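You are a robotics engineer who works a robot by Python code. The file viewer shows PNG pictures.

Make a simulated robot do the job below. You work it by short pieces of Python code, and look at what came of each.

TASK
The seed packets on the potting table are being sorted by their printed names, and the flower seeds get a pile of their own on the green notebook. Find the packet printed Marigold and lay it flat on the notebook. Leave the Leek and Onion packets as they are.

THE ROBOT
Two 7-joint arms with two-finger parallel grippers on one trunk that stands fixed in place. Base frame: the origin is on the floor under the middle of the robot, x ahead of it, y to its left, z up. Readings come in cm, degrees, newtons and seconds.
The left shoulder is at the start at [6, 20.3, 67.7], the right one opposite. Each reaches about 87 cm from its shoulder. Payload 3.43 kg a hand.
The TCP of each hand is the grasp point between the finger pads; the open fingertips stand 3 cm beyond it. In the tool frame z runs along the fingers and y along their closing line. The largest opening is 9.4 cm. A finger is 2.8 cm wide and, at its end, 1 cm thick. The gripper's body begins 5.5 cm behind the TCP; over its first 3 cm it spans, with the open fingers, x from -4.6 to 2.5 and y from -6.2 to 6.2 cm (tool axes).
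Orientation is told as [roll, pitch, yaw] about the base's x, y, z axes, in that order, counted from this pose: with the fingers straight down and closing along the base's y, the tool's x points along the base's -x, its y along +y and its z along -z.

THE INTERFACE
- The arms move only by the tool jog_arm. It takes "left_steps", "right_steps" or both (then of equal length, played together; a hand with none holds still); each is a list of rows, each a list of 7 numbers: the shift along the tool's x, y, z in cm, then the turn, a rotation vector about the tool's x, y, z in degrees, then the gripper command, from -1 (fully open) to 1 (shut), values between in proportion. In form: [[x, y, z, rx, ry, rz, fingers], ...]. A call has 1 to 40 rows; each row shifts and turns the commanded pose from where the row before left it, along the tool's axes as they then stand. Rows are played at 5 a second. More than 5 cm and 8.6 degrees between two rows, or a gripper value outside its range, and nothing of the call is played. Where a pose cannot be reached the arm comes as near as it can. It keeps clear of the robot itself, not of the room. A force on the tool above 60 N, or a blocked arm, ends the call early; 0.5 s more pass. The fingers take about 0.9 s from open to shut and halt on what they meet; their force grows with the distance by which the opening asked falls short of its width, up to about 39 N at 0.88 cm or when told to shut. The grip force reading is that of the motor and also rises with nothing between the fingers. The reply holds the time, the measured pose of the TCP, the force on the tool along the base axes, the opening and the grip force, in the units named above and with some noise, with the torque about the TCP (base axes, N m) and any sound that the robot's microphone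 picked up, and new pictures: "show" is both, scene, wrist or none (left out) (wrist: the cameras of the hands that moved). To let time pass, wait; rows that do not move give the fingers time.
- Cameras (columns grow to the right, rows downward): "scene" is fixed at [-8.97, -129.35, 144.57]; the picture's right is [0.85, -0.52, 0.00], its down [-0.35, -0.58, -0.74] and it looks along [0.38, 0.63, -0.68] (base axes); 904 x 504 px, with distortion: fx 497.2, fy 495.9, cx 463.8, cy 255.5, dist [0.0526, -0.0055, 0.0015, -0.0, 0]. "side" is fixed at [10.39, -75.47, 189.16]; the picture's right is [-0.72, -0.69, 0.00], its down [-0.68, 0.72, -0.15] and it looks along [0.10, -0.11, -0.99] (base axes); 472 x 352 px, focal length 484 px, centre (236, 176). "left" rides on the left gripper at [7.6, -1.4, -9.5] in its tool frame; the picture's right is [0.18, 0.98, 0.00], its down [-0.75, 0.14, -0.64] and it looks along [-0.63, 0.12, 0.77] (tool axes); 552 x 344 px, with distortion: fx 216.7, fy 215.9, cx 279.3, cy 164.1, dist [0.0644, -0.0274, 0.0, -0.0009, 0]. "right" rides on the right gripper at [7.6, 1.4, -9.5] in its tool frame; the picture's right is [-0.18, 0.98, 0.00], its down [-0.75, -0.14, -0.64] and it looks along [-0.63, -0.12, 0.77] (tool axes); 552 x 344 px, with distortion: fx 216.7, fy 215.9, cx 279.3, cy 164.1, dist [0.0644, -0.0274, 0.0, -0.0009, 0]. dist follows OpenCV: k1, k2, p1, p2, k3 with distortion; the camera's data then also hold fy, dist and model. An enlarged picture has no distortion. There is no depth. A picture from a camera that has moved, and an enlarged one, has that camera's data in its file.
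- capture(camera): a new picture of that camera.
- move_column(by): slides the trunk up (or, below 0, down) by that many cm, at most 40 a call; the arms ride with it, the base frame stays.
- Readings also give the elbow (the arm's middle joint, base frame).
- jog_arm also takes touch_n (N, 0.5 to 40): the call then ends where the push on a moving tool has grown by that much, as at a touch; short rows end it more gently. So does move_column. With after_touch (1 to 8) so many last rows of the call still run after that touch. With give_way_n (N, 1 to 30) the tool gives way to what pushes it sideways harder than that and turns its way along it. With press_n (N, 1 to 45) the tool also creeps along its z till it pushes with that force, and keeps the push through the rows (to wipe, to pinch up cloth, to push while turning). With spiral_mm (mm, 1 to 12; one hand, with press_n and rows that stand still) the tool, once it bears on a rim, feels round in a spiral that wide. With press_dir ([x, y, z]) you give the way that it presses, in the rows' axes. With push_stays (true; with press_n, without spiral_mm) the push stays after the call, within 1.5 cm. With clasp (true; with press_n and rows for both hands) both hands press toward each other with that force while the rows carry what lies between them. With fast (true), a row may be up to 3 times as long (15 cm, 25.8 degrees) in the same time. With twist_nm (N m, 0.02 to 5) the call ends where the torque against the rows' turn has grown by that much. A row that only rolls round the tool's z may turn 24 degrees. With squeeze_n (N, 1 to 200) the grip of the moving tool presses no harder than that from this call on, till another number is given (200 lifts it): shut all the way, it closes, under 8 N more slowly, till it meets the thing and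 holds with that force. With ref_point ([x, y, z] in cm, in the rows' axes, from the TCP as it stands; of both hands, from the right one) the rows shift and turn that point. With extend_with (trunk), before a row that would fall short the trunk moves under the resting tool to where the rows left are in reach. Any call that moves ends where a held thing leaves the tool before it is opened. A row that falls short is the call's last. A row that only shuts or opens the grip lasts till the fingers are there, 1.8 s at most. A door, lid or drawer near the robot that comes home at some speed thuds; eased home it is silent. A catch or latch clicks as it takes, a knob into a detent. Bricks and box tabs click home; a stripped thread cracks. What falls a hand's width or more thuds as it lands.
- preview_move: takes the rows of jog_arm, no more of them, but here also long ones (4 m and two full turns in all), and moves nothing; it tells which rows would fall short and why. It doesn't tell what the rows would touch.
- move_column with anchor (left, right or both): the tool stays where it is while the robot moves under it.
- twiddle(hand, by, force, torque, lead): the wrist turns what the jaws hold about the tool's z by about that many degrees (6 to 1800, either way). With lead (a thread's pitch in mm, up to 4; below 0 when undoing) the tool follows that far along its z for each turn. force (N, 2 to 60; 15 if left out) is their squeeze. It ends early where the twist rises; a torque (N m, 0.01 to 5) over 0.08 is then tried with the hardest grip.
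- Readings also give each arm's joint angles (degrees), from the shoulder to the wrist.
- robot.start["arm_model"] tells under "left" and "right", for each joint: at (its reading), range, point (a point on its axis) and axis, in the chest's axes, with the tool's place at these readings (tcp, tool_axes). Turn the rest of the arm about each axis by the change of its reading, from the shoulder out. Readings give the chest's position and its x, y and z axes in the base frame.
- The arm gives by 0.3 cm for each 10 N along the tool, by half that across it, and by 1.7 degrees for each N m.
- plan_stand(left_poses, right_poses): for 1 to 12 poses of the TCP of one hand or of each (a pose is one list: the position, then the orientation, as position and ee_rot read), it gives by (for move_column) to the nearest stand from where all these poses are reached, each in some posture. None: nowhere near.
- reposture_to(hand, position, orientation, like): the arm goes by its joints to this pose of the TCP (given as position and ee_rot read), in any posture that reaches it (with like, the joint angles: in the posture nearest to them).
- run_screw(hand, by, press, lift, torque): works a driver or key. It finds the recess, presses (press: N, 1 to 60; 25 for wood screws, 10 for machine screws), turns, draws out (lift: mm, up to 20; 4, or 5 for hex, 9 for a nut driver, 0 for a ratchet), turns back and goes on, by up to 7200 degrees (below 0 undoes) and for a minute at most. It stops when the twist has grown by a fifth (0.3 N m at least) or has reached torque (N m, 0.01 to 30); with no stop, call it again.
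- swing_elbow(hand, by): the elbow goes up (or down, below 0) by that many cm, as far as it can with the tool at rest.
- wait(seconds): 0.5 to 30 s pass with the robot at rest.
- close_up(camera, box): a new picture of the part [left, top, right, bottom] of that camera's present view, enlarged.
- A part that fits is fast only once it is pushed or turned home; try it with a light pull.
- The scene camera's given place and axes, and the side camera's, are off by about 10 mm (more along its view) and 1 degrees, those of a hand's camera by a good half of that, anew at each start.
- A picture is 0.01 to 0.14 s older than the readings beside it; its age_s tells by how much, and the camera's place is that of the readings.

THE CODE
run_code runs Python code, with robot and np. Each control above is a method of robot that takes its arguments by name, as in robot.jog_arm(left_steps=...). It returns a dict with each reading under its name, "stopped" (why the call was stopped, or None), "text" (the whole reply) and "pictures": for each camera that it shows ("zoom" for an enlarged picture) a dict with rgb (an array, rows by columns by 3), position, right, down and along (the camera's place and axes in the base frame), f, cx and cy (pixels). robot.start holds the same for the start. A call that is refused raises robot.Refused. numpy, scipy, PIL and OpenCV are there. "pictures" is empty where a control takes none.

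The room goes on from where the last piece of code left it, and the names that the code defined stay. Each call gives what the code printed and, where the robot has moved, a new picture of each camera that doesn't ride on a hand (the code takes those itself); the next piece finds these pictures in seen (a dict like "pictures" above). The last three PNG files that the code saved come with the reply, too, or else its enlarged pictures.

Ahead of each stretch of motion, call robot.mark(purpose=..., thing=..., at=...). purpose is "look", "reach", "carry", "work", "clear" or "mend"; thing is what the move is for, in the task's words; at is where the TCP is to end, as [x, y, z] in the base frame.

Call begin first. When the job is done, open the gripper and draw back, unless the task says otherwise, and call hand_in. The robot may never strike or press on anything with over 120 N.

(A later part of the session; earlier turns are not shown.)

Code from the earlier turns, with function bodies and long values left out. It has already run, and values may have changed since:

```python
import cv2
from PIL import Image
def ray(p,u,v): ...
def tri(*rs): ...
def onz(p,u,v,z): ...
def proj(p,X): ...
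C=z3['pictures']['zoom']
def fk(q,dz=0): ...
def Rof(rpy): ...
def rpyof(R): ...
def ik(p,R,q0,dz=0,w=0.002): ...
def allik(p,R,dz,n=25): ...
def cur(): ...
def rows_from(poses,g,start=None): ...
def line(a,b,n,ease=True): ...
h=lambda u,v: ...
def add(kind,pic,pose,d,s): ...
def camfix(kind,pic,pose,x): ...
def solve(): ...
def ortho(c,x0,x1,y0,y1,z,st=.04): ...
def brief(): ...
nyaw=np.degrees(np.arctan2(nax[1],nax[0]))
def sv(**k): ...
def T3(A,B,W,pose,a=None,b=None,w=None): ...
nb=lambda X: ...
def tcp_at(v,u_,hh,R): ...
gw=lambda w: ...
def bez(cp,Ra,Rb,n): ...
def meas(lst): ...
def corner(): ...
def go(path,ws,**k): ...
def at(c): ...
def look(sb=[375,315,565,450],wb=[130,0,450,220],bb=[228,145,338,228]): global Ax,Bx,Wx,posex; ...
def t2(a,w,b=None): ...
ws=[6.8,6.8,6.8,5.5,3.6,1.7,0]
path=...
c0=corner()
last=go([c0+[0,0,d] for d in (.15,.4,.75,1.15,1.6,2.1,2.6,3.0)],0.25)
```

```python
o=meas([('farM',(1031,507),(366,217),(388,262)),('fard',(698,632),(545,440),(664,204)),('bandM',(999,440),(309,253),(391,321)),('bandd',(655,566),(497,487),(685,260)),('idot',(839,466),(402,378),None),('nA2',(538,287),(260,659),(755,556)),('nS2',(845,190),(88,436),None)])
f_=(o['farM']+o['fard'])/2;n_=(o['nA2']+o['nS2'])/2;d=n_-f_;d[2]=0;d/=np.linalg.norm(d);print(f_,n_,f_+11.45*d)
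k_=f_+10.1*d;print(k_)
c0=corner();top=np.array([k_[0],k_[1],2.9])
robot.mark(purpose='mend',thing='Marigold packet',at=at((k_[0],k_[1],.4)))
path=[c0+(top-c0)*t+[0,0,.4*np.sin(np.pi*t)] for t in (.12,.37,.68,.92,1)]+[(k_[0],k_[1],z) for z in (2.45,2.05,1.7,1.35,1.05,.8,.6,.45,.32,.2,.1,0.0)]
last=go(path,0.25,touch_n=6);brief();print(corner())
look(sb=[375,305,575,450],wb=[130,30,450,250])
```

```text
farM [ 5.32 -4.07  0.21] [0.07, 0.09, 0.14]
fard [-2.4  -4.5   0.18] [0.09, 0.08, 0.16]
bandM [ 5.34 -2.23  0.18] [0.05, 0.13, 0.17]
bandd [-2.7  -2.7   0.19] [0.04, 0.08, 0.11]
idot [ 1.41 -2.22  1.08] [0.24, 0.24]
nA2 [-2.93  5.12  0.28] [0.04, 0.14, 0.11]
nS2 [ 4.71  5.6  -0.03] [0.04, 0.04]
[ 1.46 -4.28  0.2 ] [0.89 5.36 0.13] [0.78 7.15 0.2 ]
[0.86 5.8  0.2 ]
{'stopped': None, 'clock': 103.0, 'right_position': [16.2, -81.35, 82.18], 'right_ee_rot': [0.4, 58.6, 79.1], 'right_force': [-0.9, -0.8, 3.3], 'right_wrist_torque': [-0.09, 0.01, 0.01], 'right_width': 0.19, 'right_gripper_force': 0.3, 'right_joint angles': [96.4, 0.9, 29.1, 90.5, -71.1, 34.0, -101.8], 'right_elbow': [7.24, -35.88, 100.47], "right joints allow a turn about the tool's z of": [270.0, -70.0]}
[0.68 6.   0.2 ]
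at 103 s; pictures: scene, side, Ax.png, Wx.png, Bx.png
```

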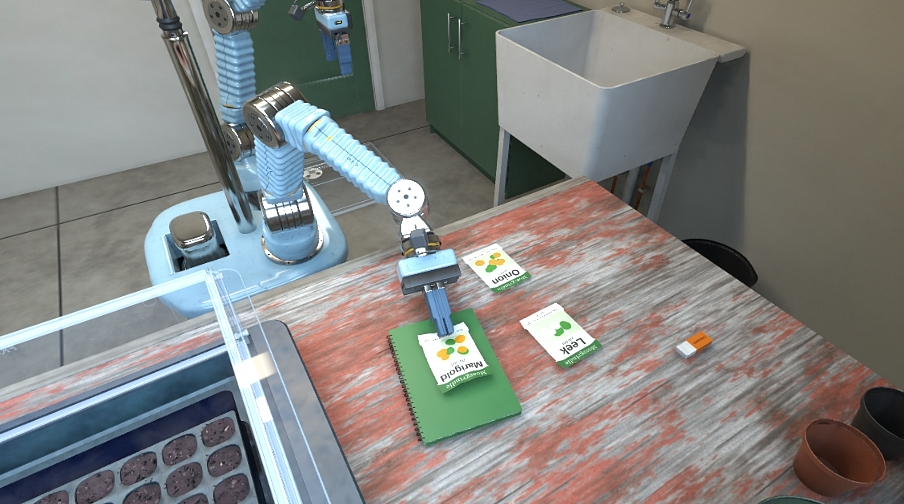

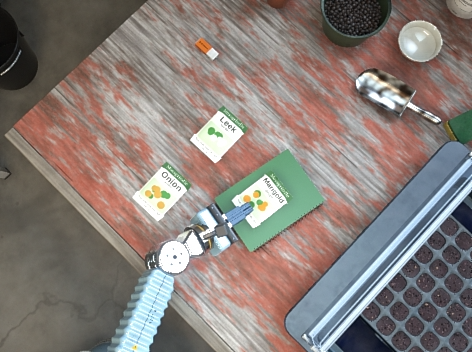

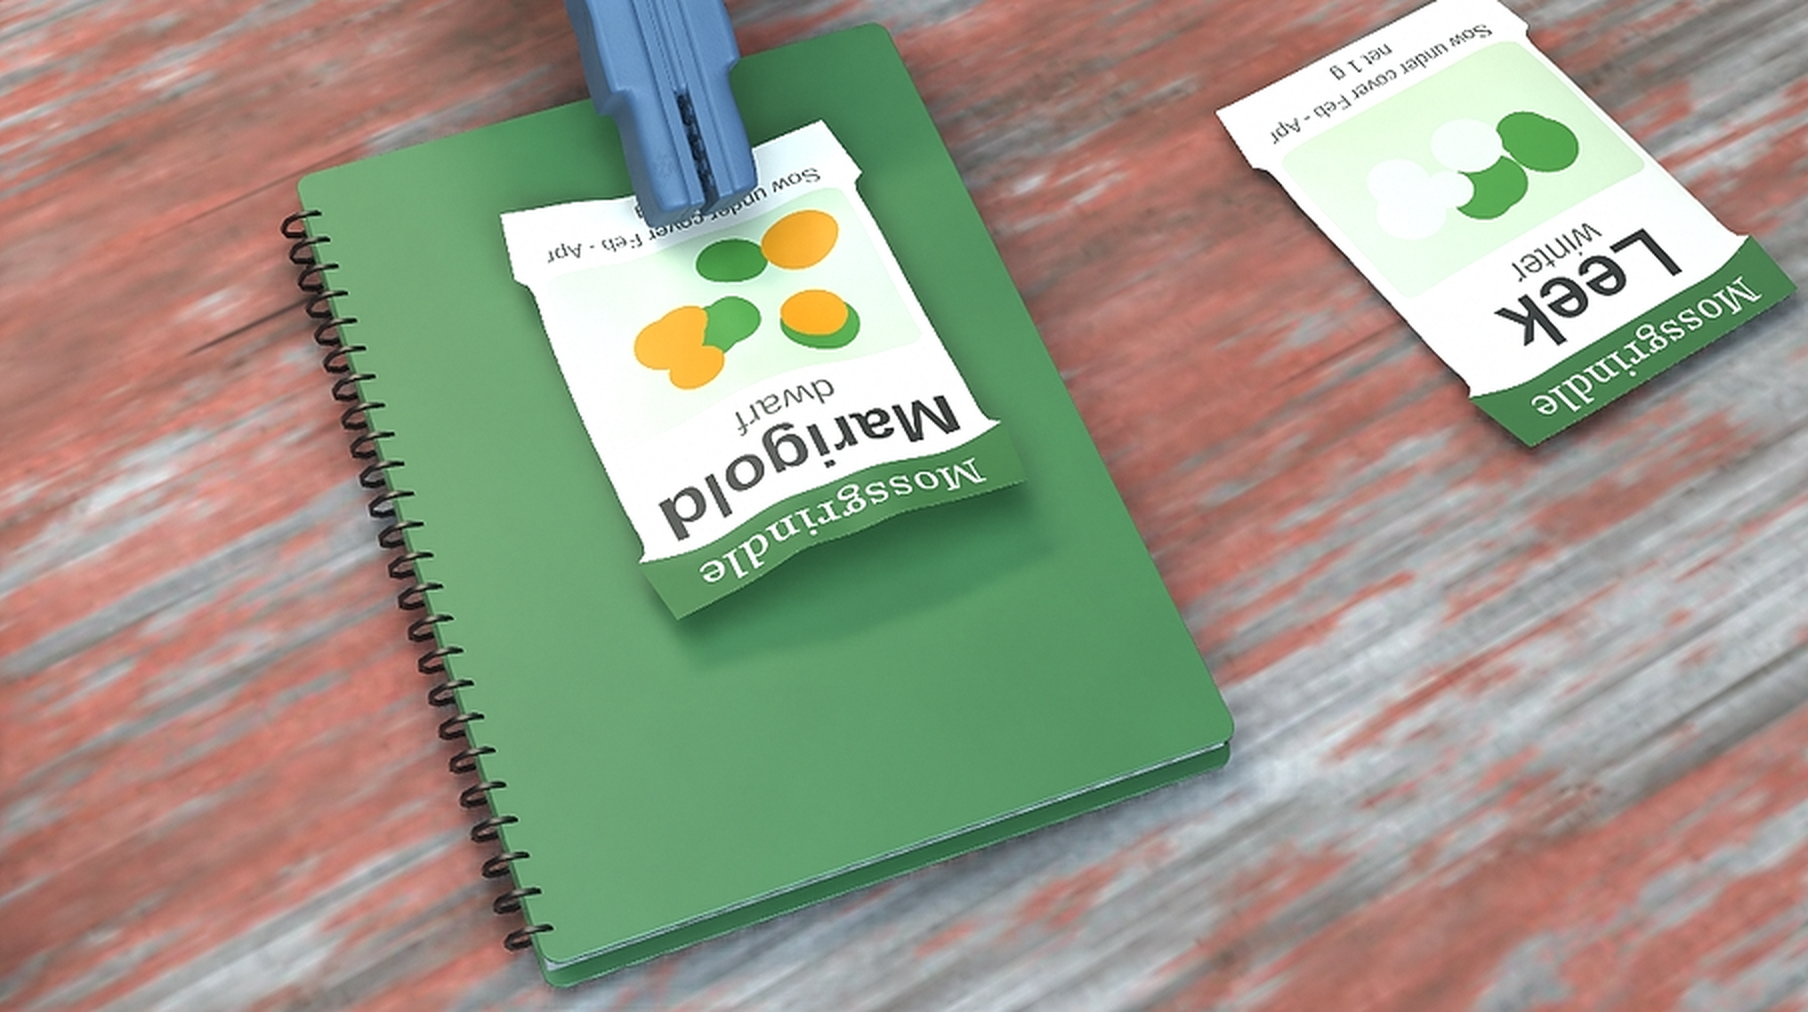

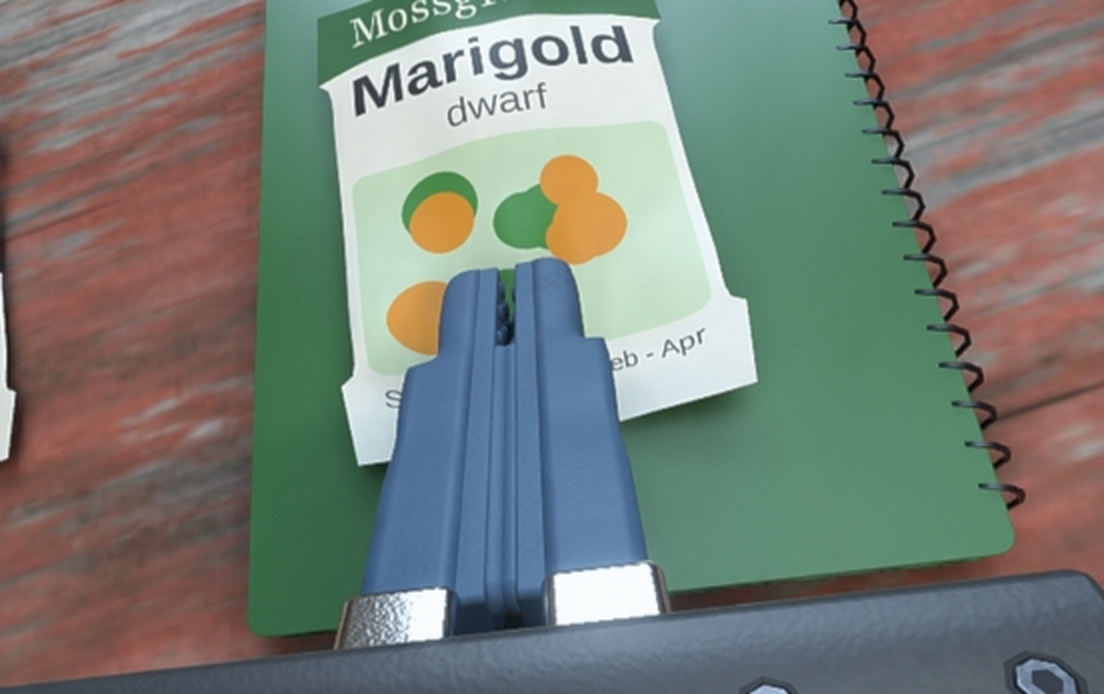

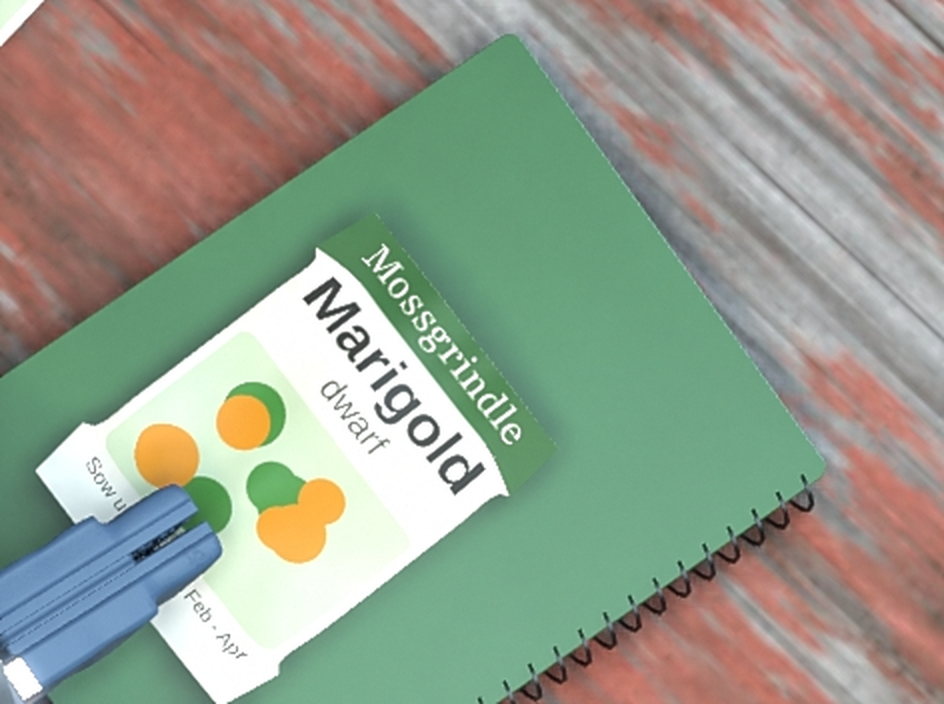

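```python
last=robot.wait(seconds=4);brief()
c0=corner()
robot.mark(purpose='clear',thing='Marigold packet',at=at(c0+[0,0,3.6]))
last=go([c0+[0,0,d] for d in (.15,.4,.75,1.15,1.7,2.4,3.1,3.6)],0.25);brief();print(corner())
look(sb=[395,300,535,405],wb=[130,10,450,230],bb=[222,165,302,235])
```

```text
{'stopped': None, 'clock': 107.1, 'right_position': [16.25, -81.39, 82.17], 'right_ee_rot': [0.4, 58.6, 79.1], 'right_force': [0.0, -1.3, 4.3], 'right_mean force': [-0.23, -0.6, 4.3], 'right_wrist_torque': [-0.12, 0.02, 0.01], 'right_width': 0.19, 'right_gripper_force': 0.1, 'right_joint angles': [96.3, 1.0, 29.1, 90.5, -71.5, 34.0, -101.4], 'right_elbow': [7.24, -35.88, 100.47]}
{'stopped': None, 'clock': 109.0, 'right_position': [16.24, -81.59, 85.68], 'right_ee_rot': [0.5, 58.2, 79.1], 'right_force': [0.6, 0.3, -0.5], 'right_wrist_torque': [0.0, -0.01, -0.02], 'right_width': 0.18, 'right_gripper_force': 0.1, 'right_joint angles': [95.7, -0.2, 28.6, 85.4, -62.6, 36.7, -111.4], 'right_elbow': [7.42, -35.28, 100.3], "right joints allow a turn about the tool's z of": [280.0, -60.0]}
[0.76 5.79 3.69]
at 109 s; pictures: scene, side, Ax.png, Wx.png, Bx.png
```

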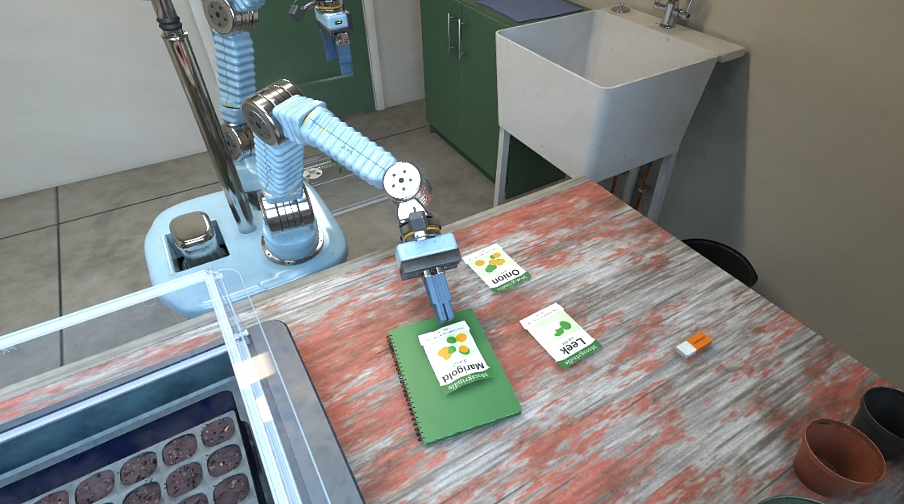

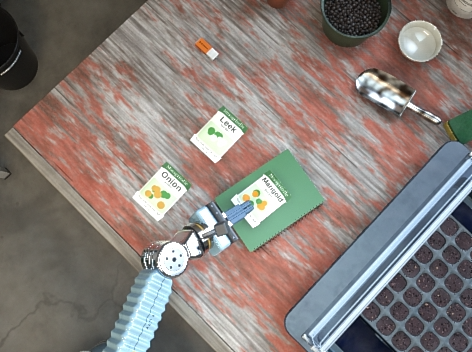

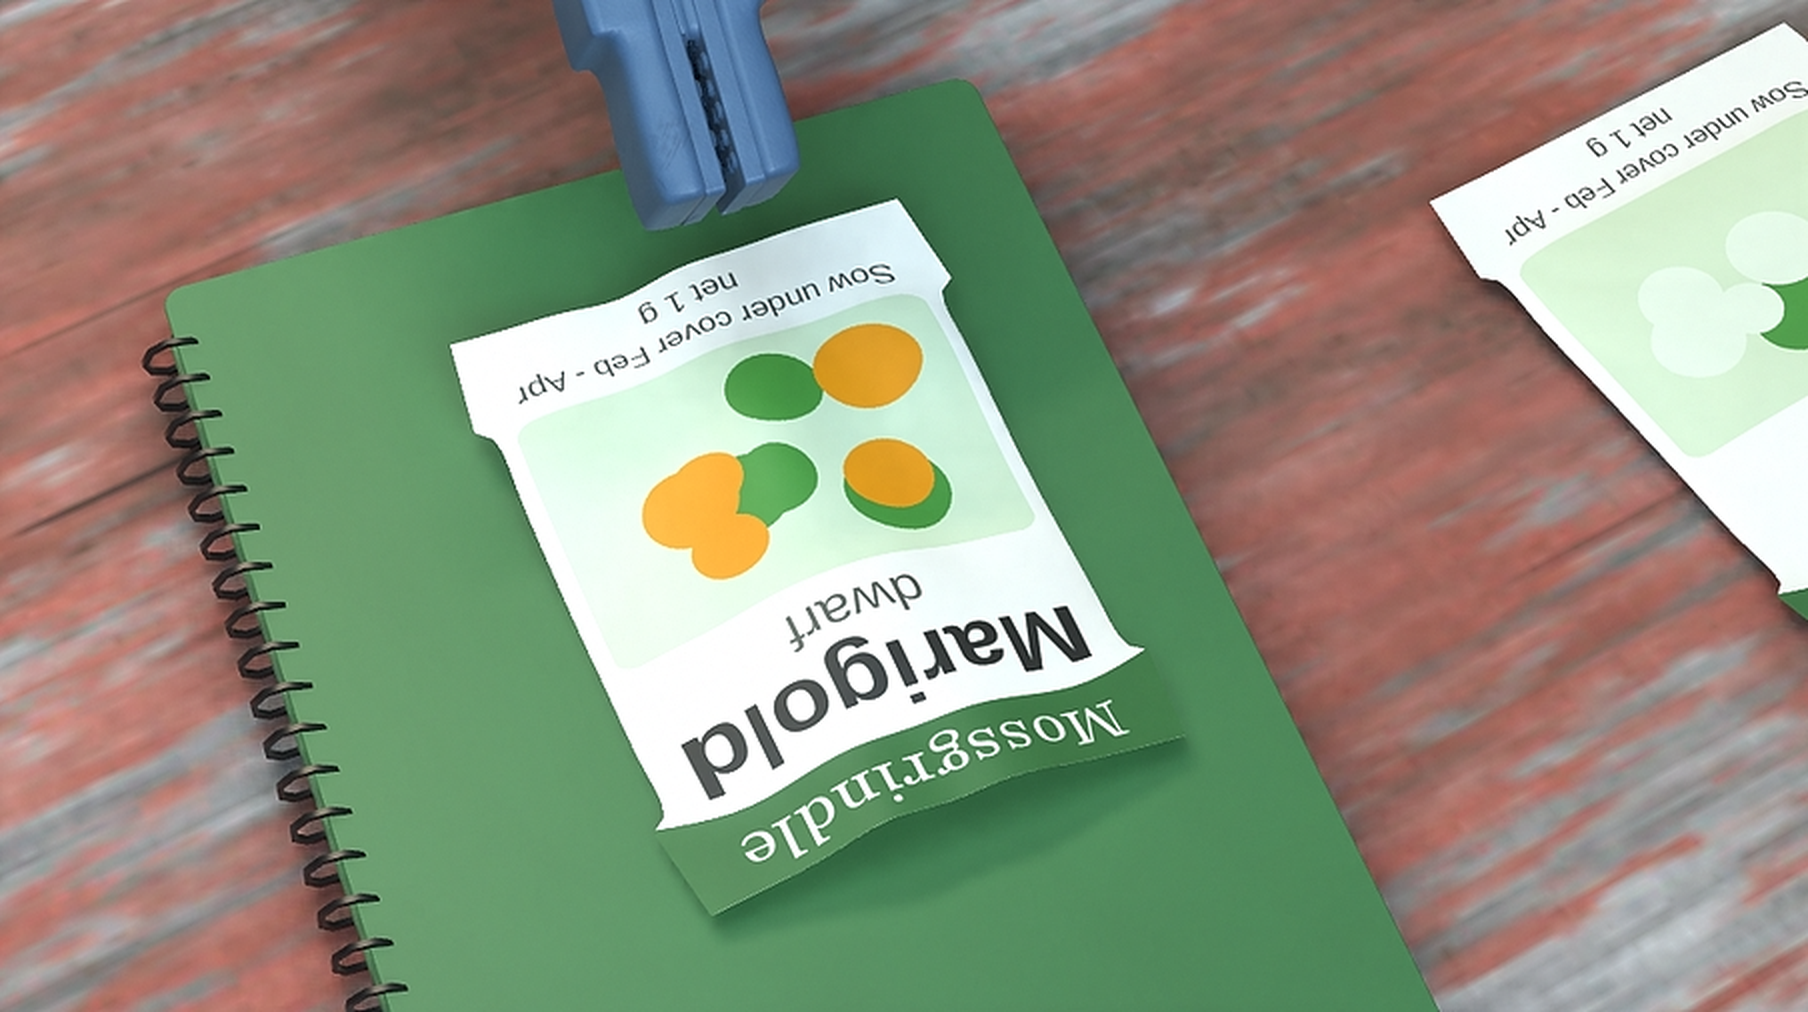

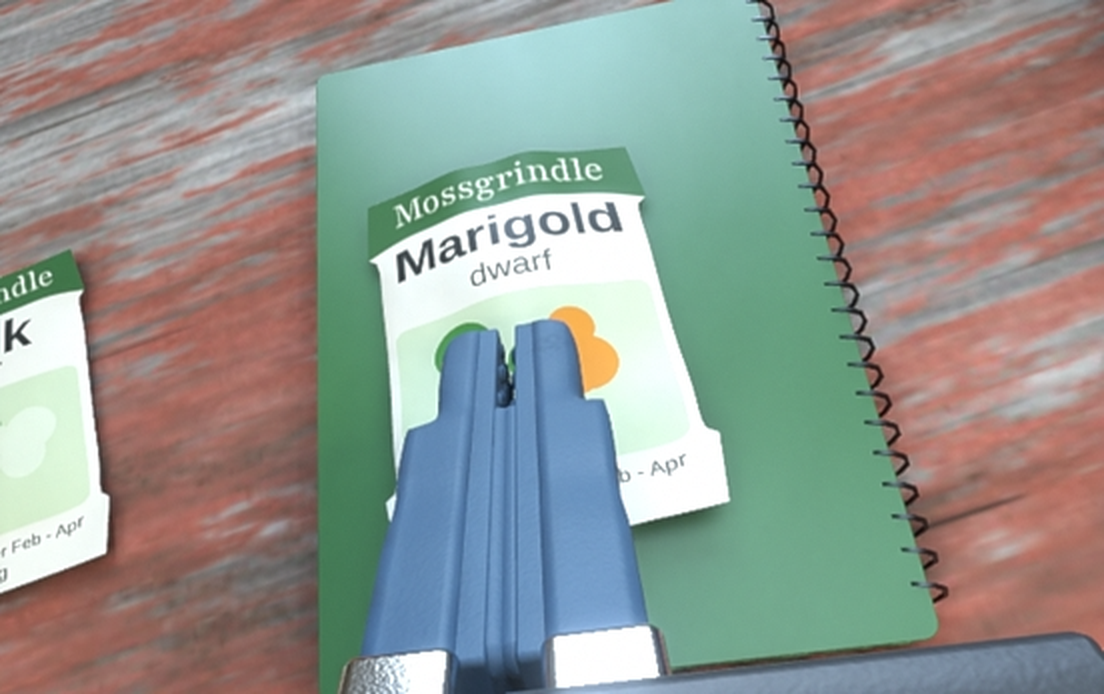

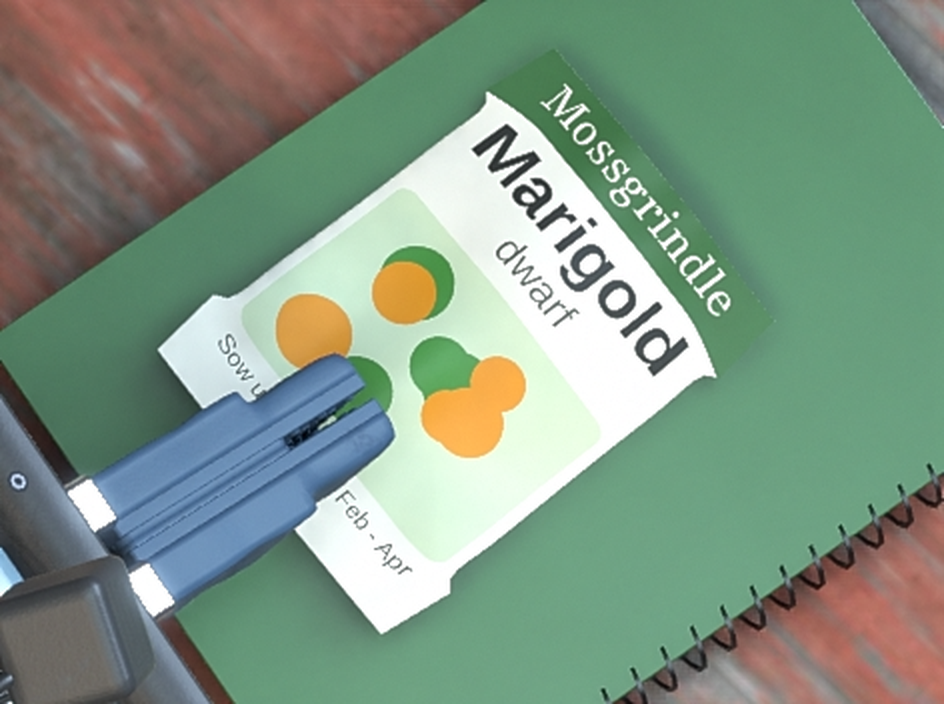

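```python
o=meas([('farM',(1186,737),(556,48),None),('fard',(713,916),(776,321),None),('bandM',(1145,649),(487,91),None),('bandd',(655,830),(718,376),None),('nearS',(896,198),(158,348),None),('nearA',(450,345),(382,634),None),('nS2',(952,278),(212,295),None),('nA2',(473,433),(449,594),None),('idot',(917,697),(591,227),None),('or1',(868,365),(314,331),None),('or2',(889,472),(404,293),None),('or3',(730,546),(498,384),None),('gr',(780,478),(440,366),None),('band idot',(899,796),(675,201),None)])
```

```text
farM [ 5.56 -4.07  0.35] [0.01, 0.01]
fard [-2.4  -4.58  0.32] [0.02, 0.02]
bandM [ 5.64 -2.21  0.16] [0.0, 0.0]
bandd [-2.71 -2.79  0.2 ] [0.02, 0.02]
nearS [4.92 7.37 0.82] [0.03, 0.03]
nearA [-3.2   6.85  0.85] [0.01, 0.01]
nS2 [5.28 5.65 0.49] [0.01, 0.01]
nA2 [-3.32  5.09  0.68] [0.02, 0.02]
idot [ 1.71 -2.29  0.86] [0.03, 0.03]
or1 [3.27 4.23 0.69] [0.02, 0.02]
or2 [2.85 2.05 0.68] [0.01, 0.01]
or3 [-0.07  1.49  0.74] [0.02, 0.02]
gr [1.04 2.35 0.96] [0.03, 0.03]
band idot [ 0.93 -4.11  1.19] [0.14, 0.14]
at 109 s; pictures: none, as the robot has not moved
```

```python
c0=corner();top=np.array([1.45,-3.1,1.9])
robot.mark(purpose='mend',thing='Marigold packet',at=at((top[0],top[1],.35)))
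path=[c0+(top-c0)*[t,t,t**3] for t in (.08,.28,.55,.8,.95,1)]
last=go(path,0.25);brief();print(corner())
last=go([(top[0],top[1],z) for z in (1.45,1.05,.75,.55,.4,.28)],0.25,touch_n=4);brief();print(corner())
last=robot.wait(seconds=3);brief()
c0=corner()
robot.mark(purpose='clear',thing='Marigold packet',at=at(c0+[0,0,3]))
last=go([c0+[0,0,d] for d in (.15,.45,.9,1.6,2.4,3.0)],0.25);brief();print(corner())
look(sb=[395,300,535,405],wb=[130,60,450,280],bb=[222,165,302,235])
```

```text
{'stopped': None, 'clock': 110.6, 'right_position': [15.38, -90.4, 83.82], 'right_ee_rot': [0.5, 58.2, 79.1], 'right_force': [-0.8, 0.4, 0.0], 'right_wrist_torque': [-0.06, -0.01, 0.02], 'right_width': 0.18, 'right_gripper_force': 0.1, 'right_joint angles': [95.2, 16.8, 32.4, 63.7, -65.3, 41.2, -120.1], 'right_elbow': [6.87, -43.65, 95.13], "right joints allow a turn about the tool's z of": [300.0, -50.0]}
[ 1.66 -3.02  1.83]
{'stopped': None, 'clock': 112.1, 'right_position': [15.0, -90.42, 82.37], 'right_ee_rot': [0.5, 58.3, 79.2], 'right_force': [0.5, -0.7, 0.2], 'right_wrist_torque': [0.03, 0.02, -0.03], 'right_width': 0.18, 'right_gripper_force': 0.0, 'right_joint angles': [95.2, 17.0, 31.1, 66.0, -66.9, 39.2, -117.4], 'right_elbow': [6.84, -43.51, 94.8], "right joints allow a turn about the tool's z of": [300.0, -50.0]}
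[ 1.29 -3.12  0.38]
{'stopped': None, 'clock': 115.1, 'right_position': [14.99, -90.42, 82.38], 'right_ee_rot': [0.5, 58.3, 79.2], 'right_force': [-0.7, -1.0, -1.0], 'right_mean force': [-0.07, 0.03, 0.05], 'right_wrist_torque': [-0.03, 0.01, 0.0], 'right_width': 0.18, 'right_gripper_force': 0.2, 'right_joint angles': [95.2, 17.0, 31.1, 66.0, -66.9, 39.2, -117.4], 'right_elbow': [6.84, -43.51, 94.8]}
{'stopped': None, 'clock': 116.6, 'right_position': [15.0, -90.55, 85.36], 'right_ee_rot': [0.5, 58.3, 79.2], 'right_force': [0.2, -0.6, 0.6], 'right_wrist_torque': [-0.02, 0.03, -0.01], 'right_width': 0.18, 'right_gripper_force': 0.0, 'right_joint angles': [95.0, 16.9, 32.5, 60.9, -62.8, 42.7, -123.6], 'right_elbow': [6.85, -43.66, 95.23], "right joints allow a turn about the tool's z of": [300.0, -50.0]}
[ 1.32 -3.24  3.37]
at 117 s; pictures: scene, side, Ax.png, Wx.png, Bx.png
```

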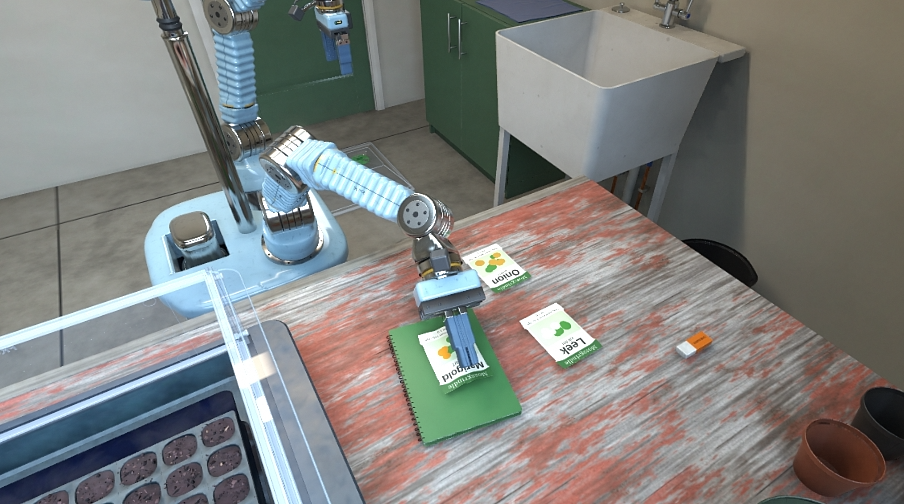

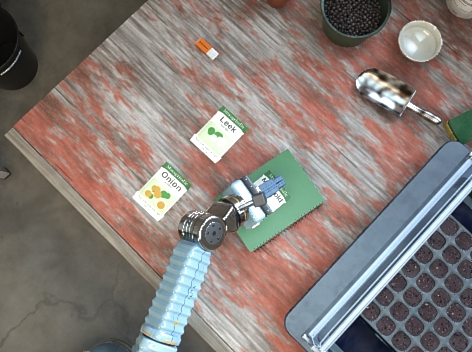

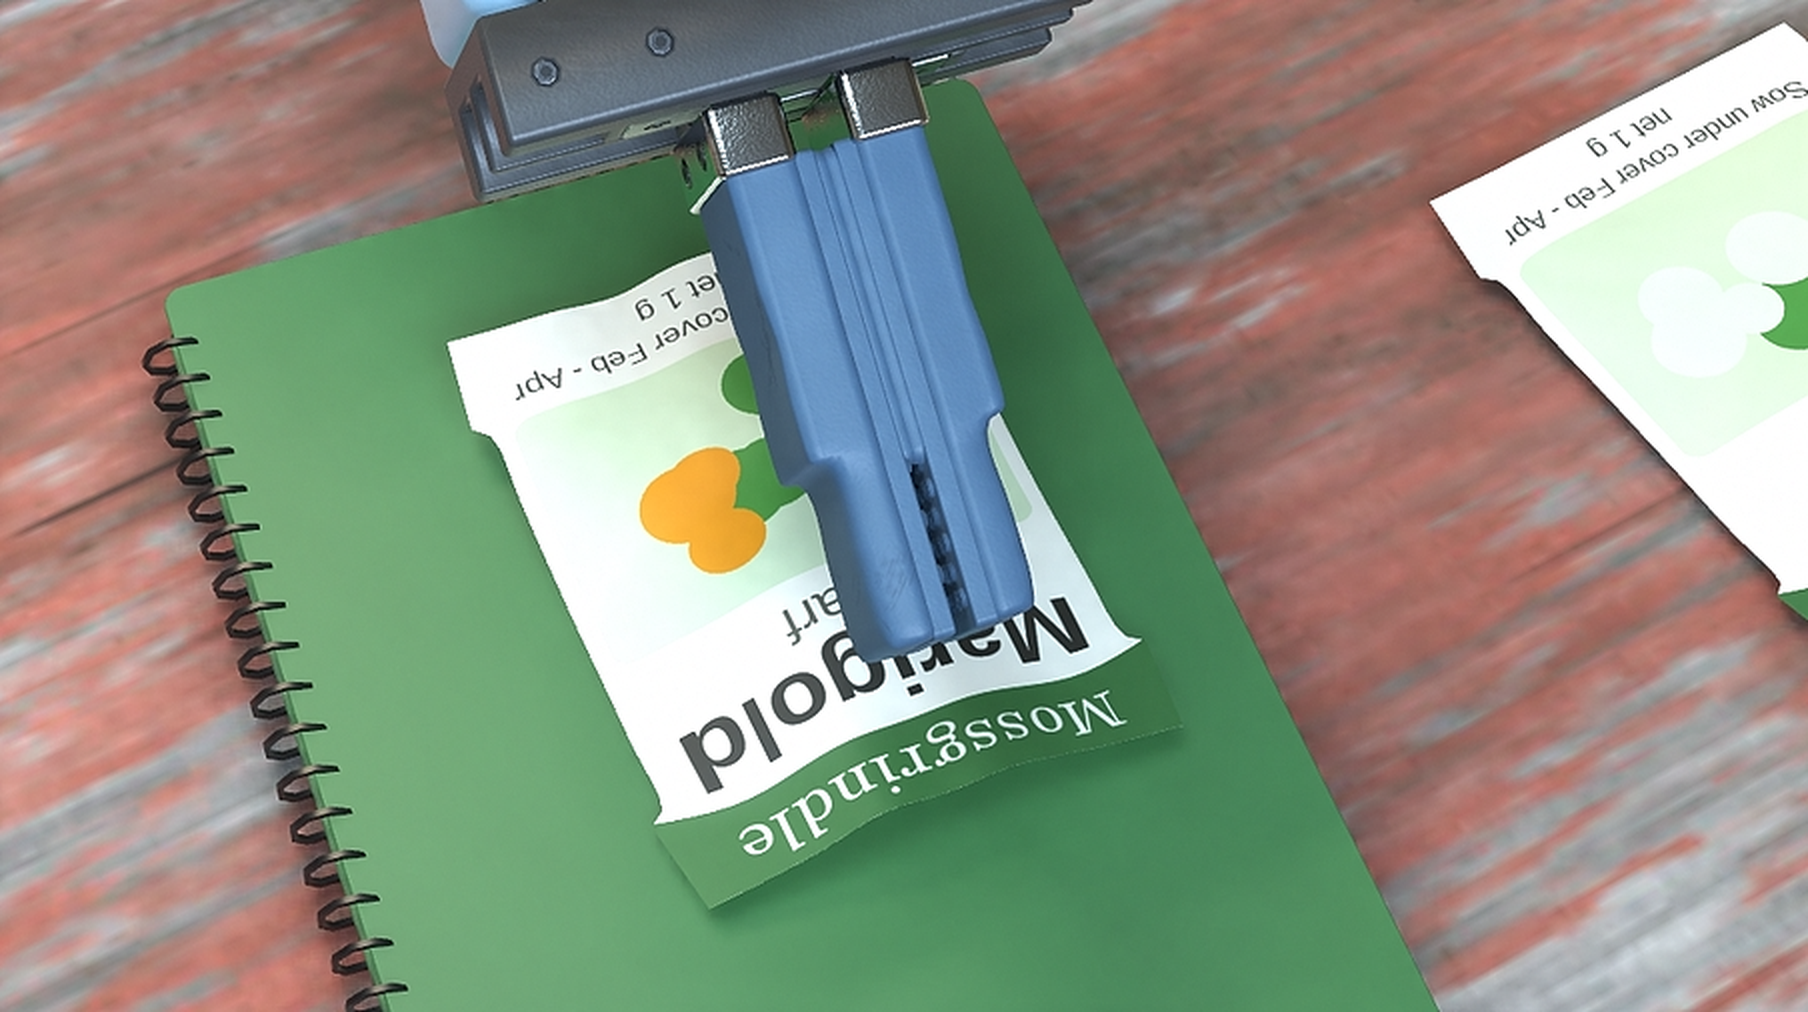

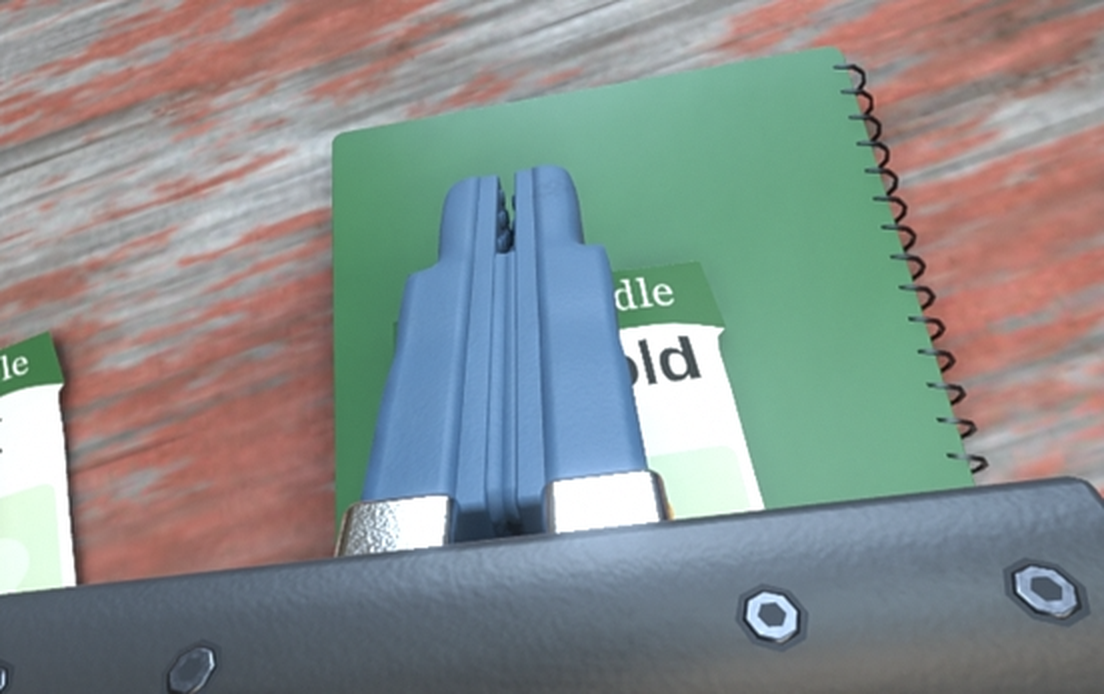

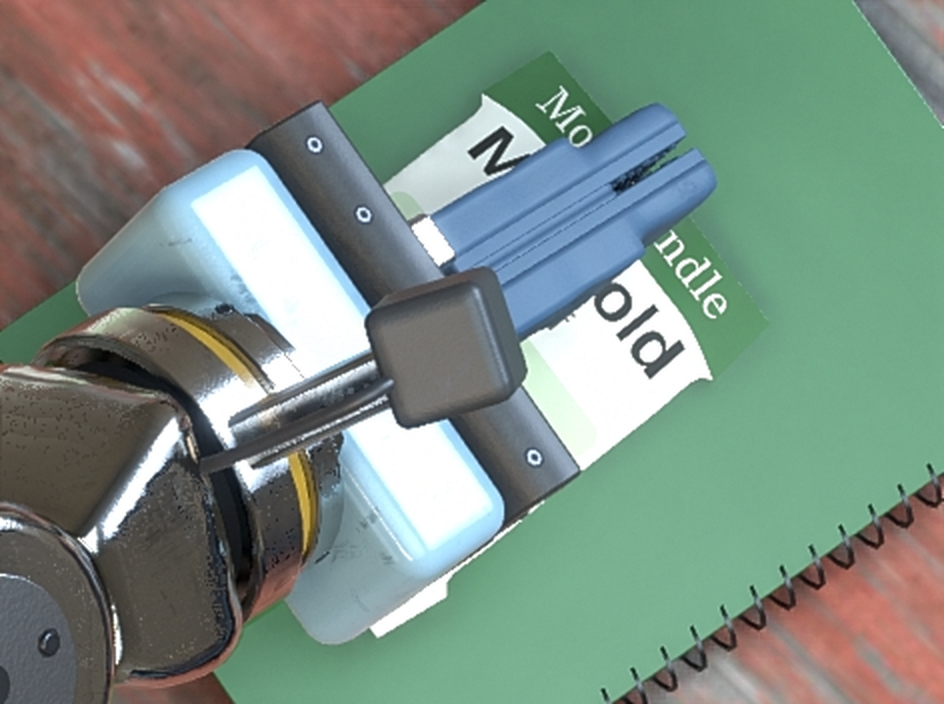

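```python
p,R=cur();e=np.array([19.5,-70.0,99.0]);Re=Rof([0,48,nyaw])
rows=rows_from(line((p,R),(e,Re),12),np.r_[gw(.25),np.linspace(gw(1),-1,8),-1,-1,-1])
pv=robot.preview_move(right_steps=rows)['text'];print(pv)
if 'every row' in pv:
    robot.mark(purpose='clear',thing='Marigold packet',at=[float(x) for x in e])
    last=robot.jog_arm(right_steps=rows);brief()
a1=robot.close_up(camera='scene',box=[395,300,535,405])['pictures']['zoom']
last=robot.wait(seconds=3)
a2=robot.close_up(camera='scene',box=[395,300,535,405])['pictures']['zoom']
print('change over 3 s',np.abs(cv2.GaussianBlur(a1['rgb'].astype(float)-a2['rgb'],(0,0),2)).max())
C2=robot.close_up(camera='scene',box=[370,220,670,460])['pictures']['zoom']
g=lambda c,b:cv2.cvtColor(c['rgb'],cv2.COLOR_RGB2GRAY)[b[1]:b[3],b[0]:b[2]].astype(np.float32)
for nm,b in (('onion',(320,40,490,165)),('leek',(445,170,635,322)),('notebook',(200,380,470,485)),('eraser',(770,225,865,298))):
    print(nm,np.round(cv2.phaseCorrelate(g(C,b),g(C2,b))[0],2))
D2=robot.close_up(camera='side',box=[120,90,350,262])['pictures']['zoom']
Image.fromarray(a2['rgb']).save('f1.png');Image.fromarray(C2['rgb']).save('f2.png');sv(f3=D2)
```

```text
every row is in reach
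{'stopped': None, 'clock': 119.5, 'right_position': [19.59, -69.79, 98.91], 'right_ee_rot': [-0.2, 48.0, 78.5], 'right_force': [0.4, 0.5, -0.4], 'right_wrist_torque': [0.03, 0.01, 0.01], 'right_width': 9.4, 'right_gripper_force': 0.0, 'right_joint angles': [96.5, -13.0, 34.0, 72.0, -33.1, 63.5, -136.9], 'right_elbow': [8.76, -27.62, 103.04], "right joints allow a turn about the tool's z of": [320.0, -40.0]}
change over 3 s 2.213548593361645
onion [-0.02  0.51]
leek [-0.01  0.  ]
notebook [0.01 0.04]
eraser [0.01 0.5 ]
at 122 s; pictures: scene, side, f1.png, f2.png, f3.png
```

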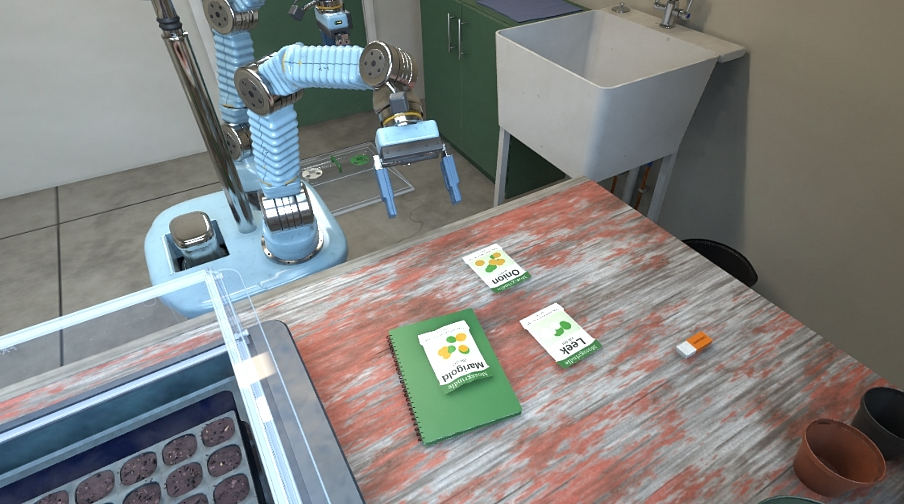

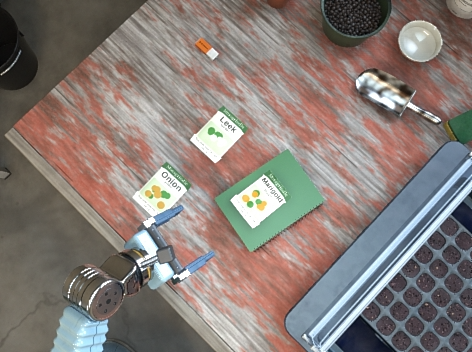

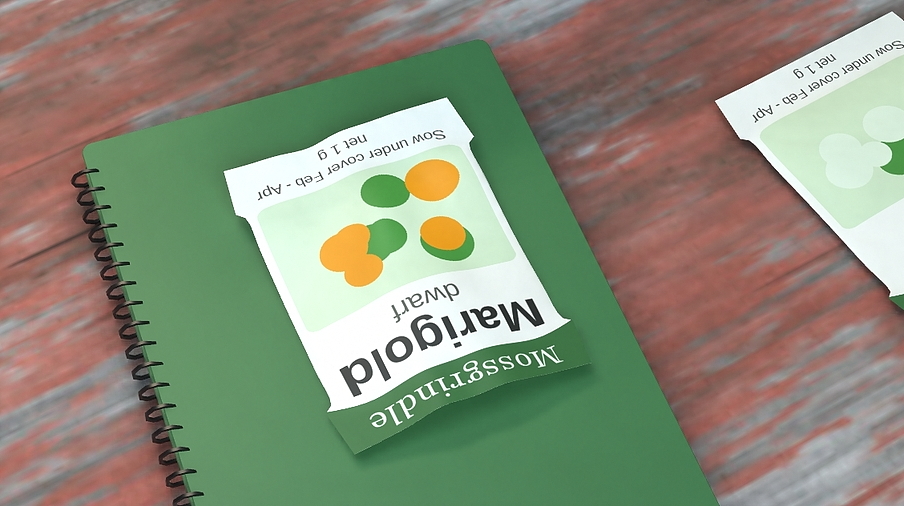

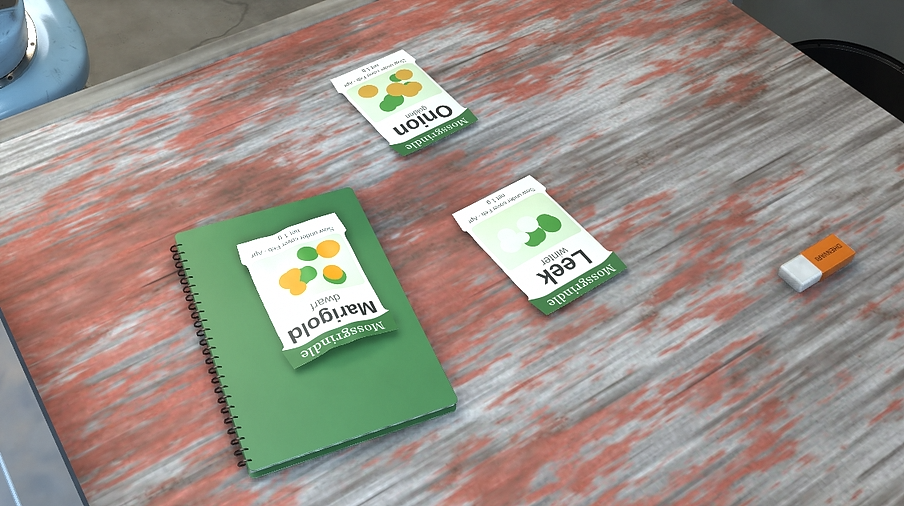

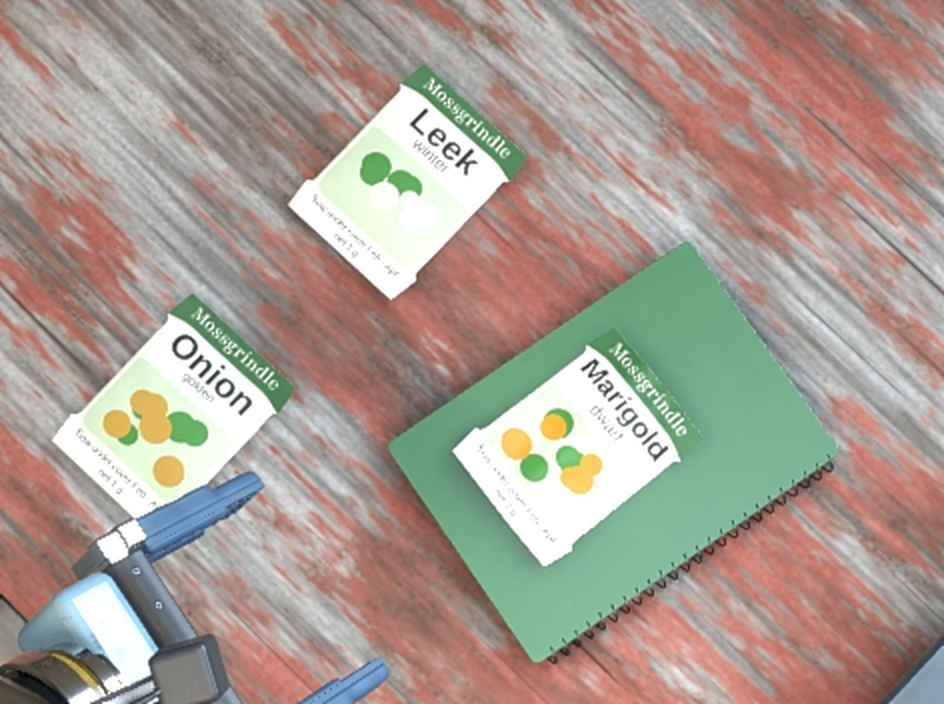

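Request:
hand_in()

```text
Handed in.
```

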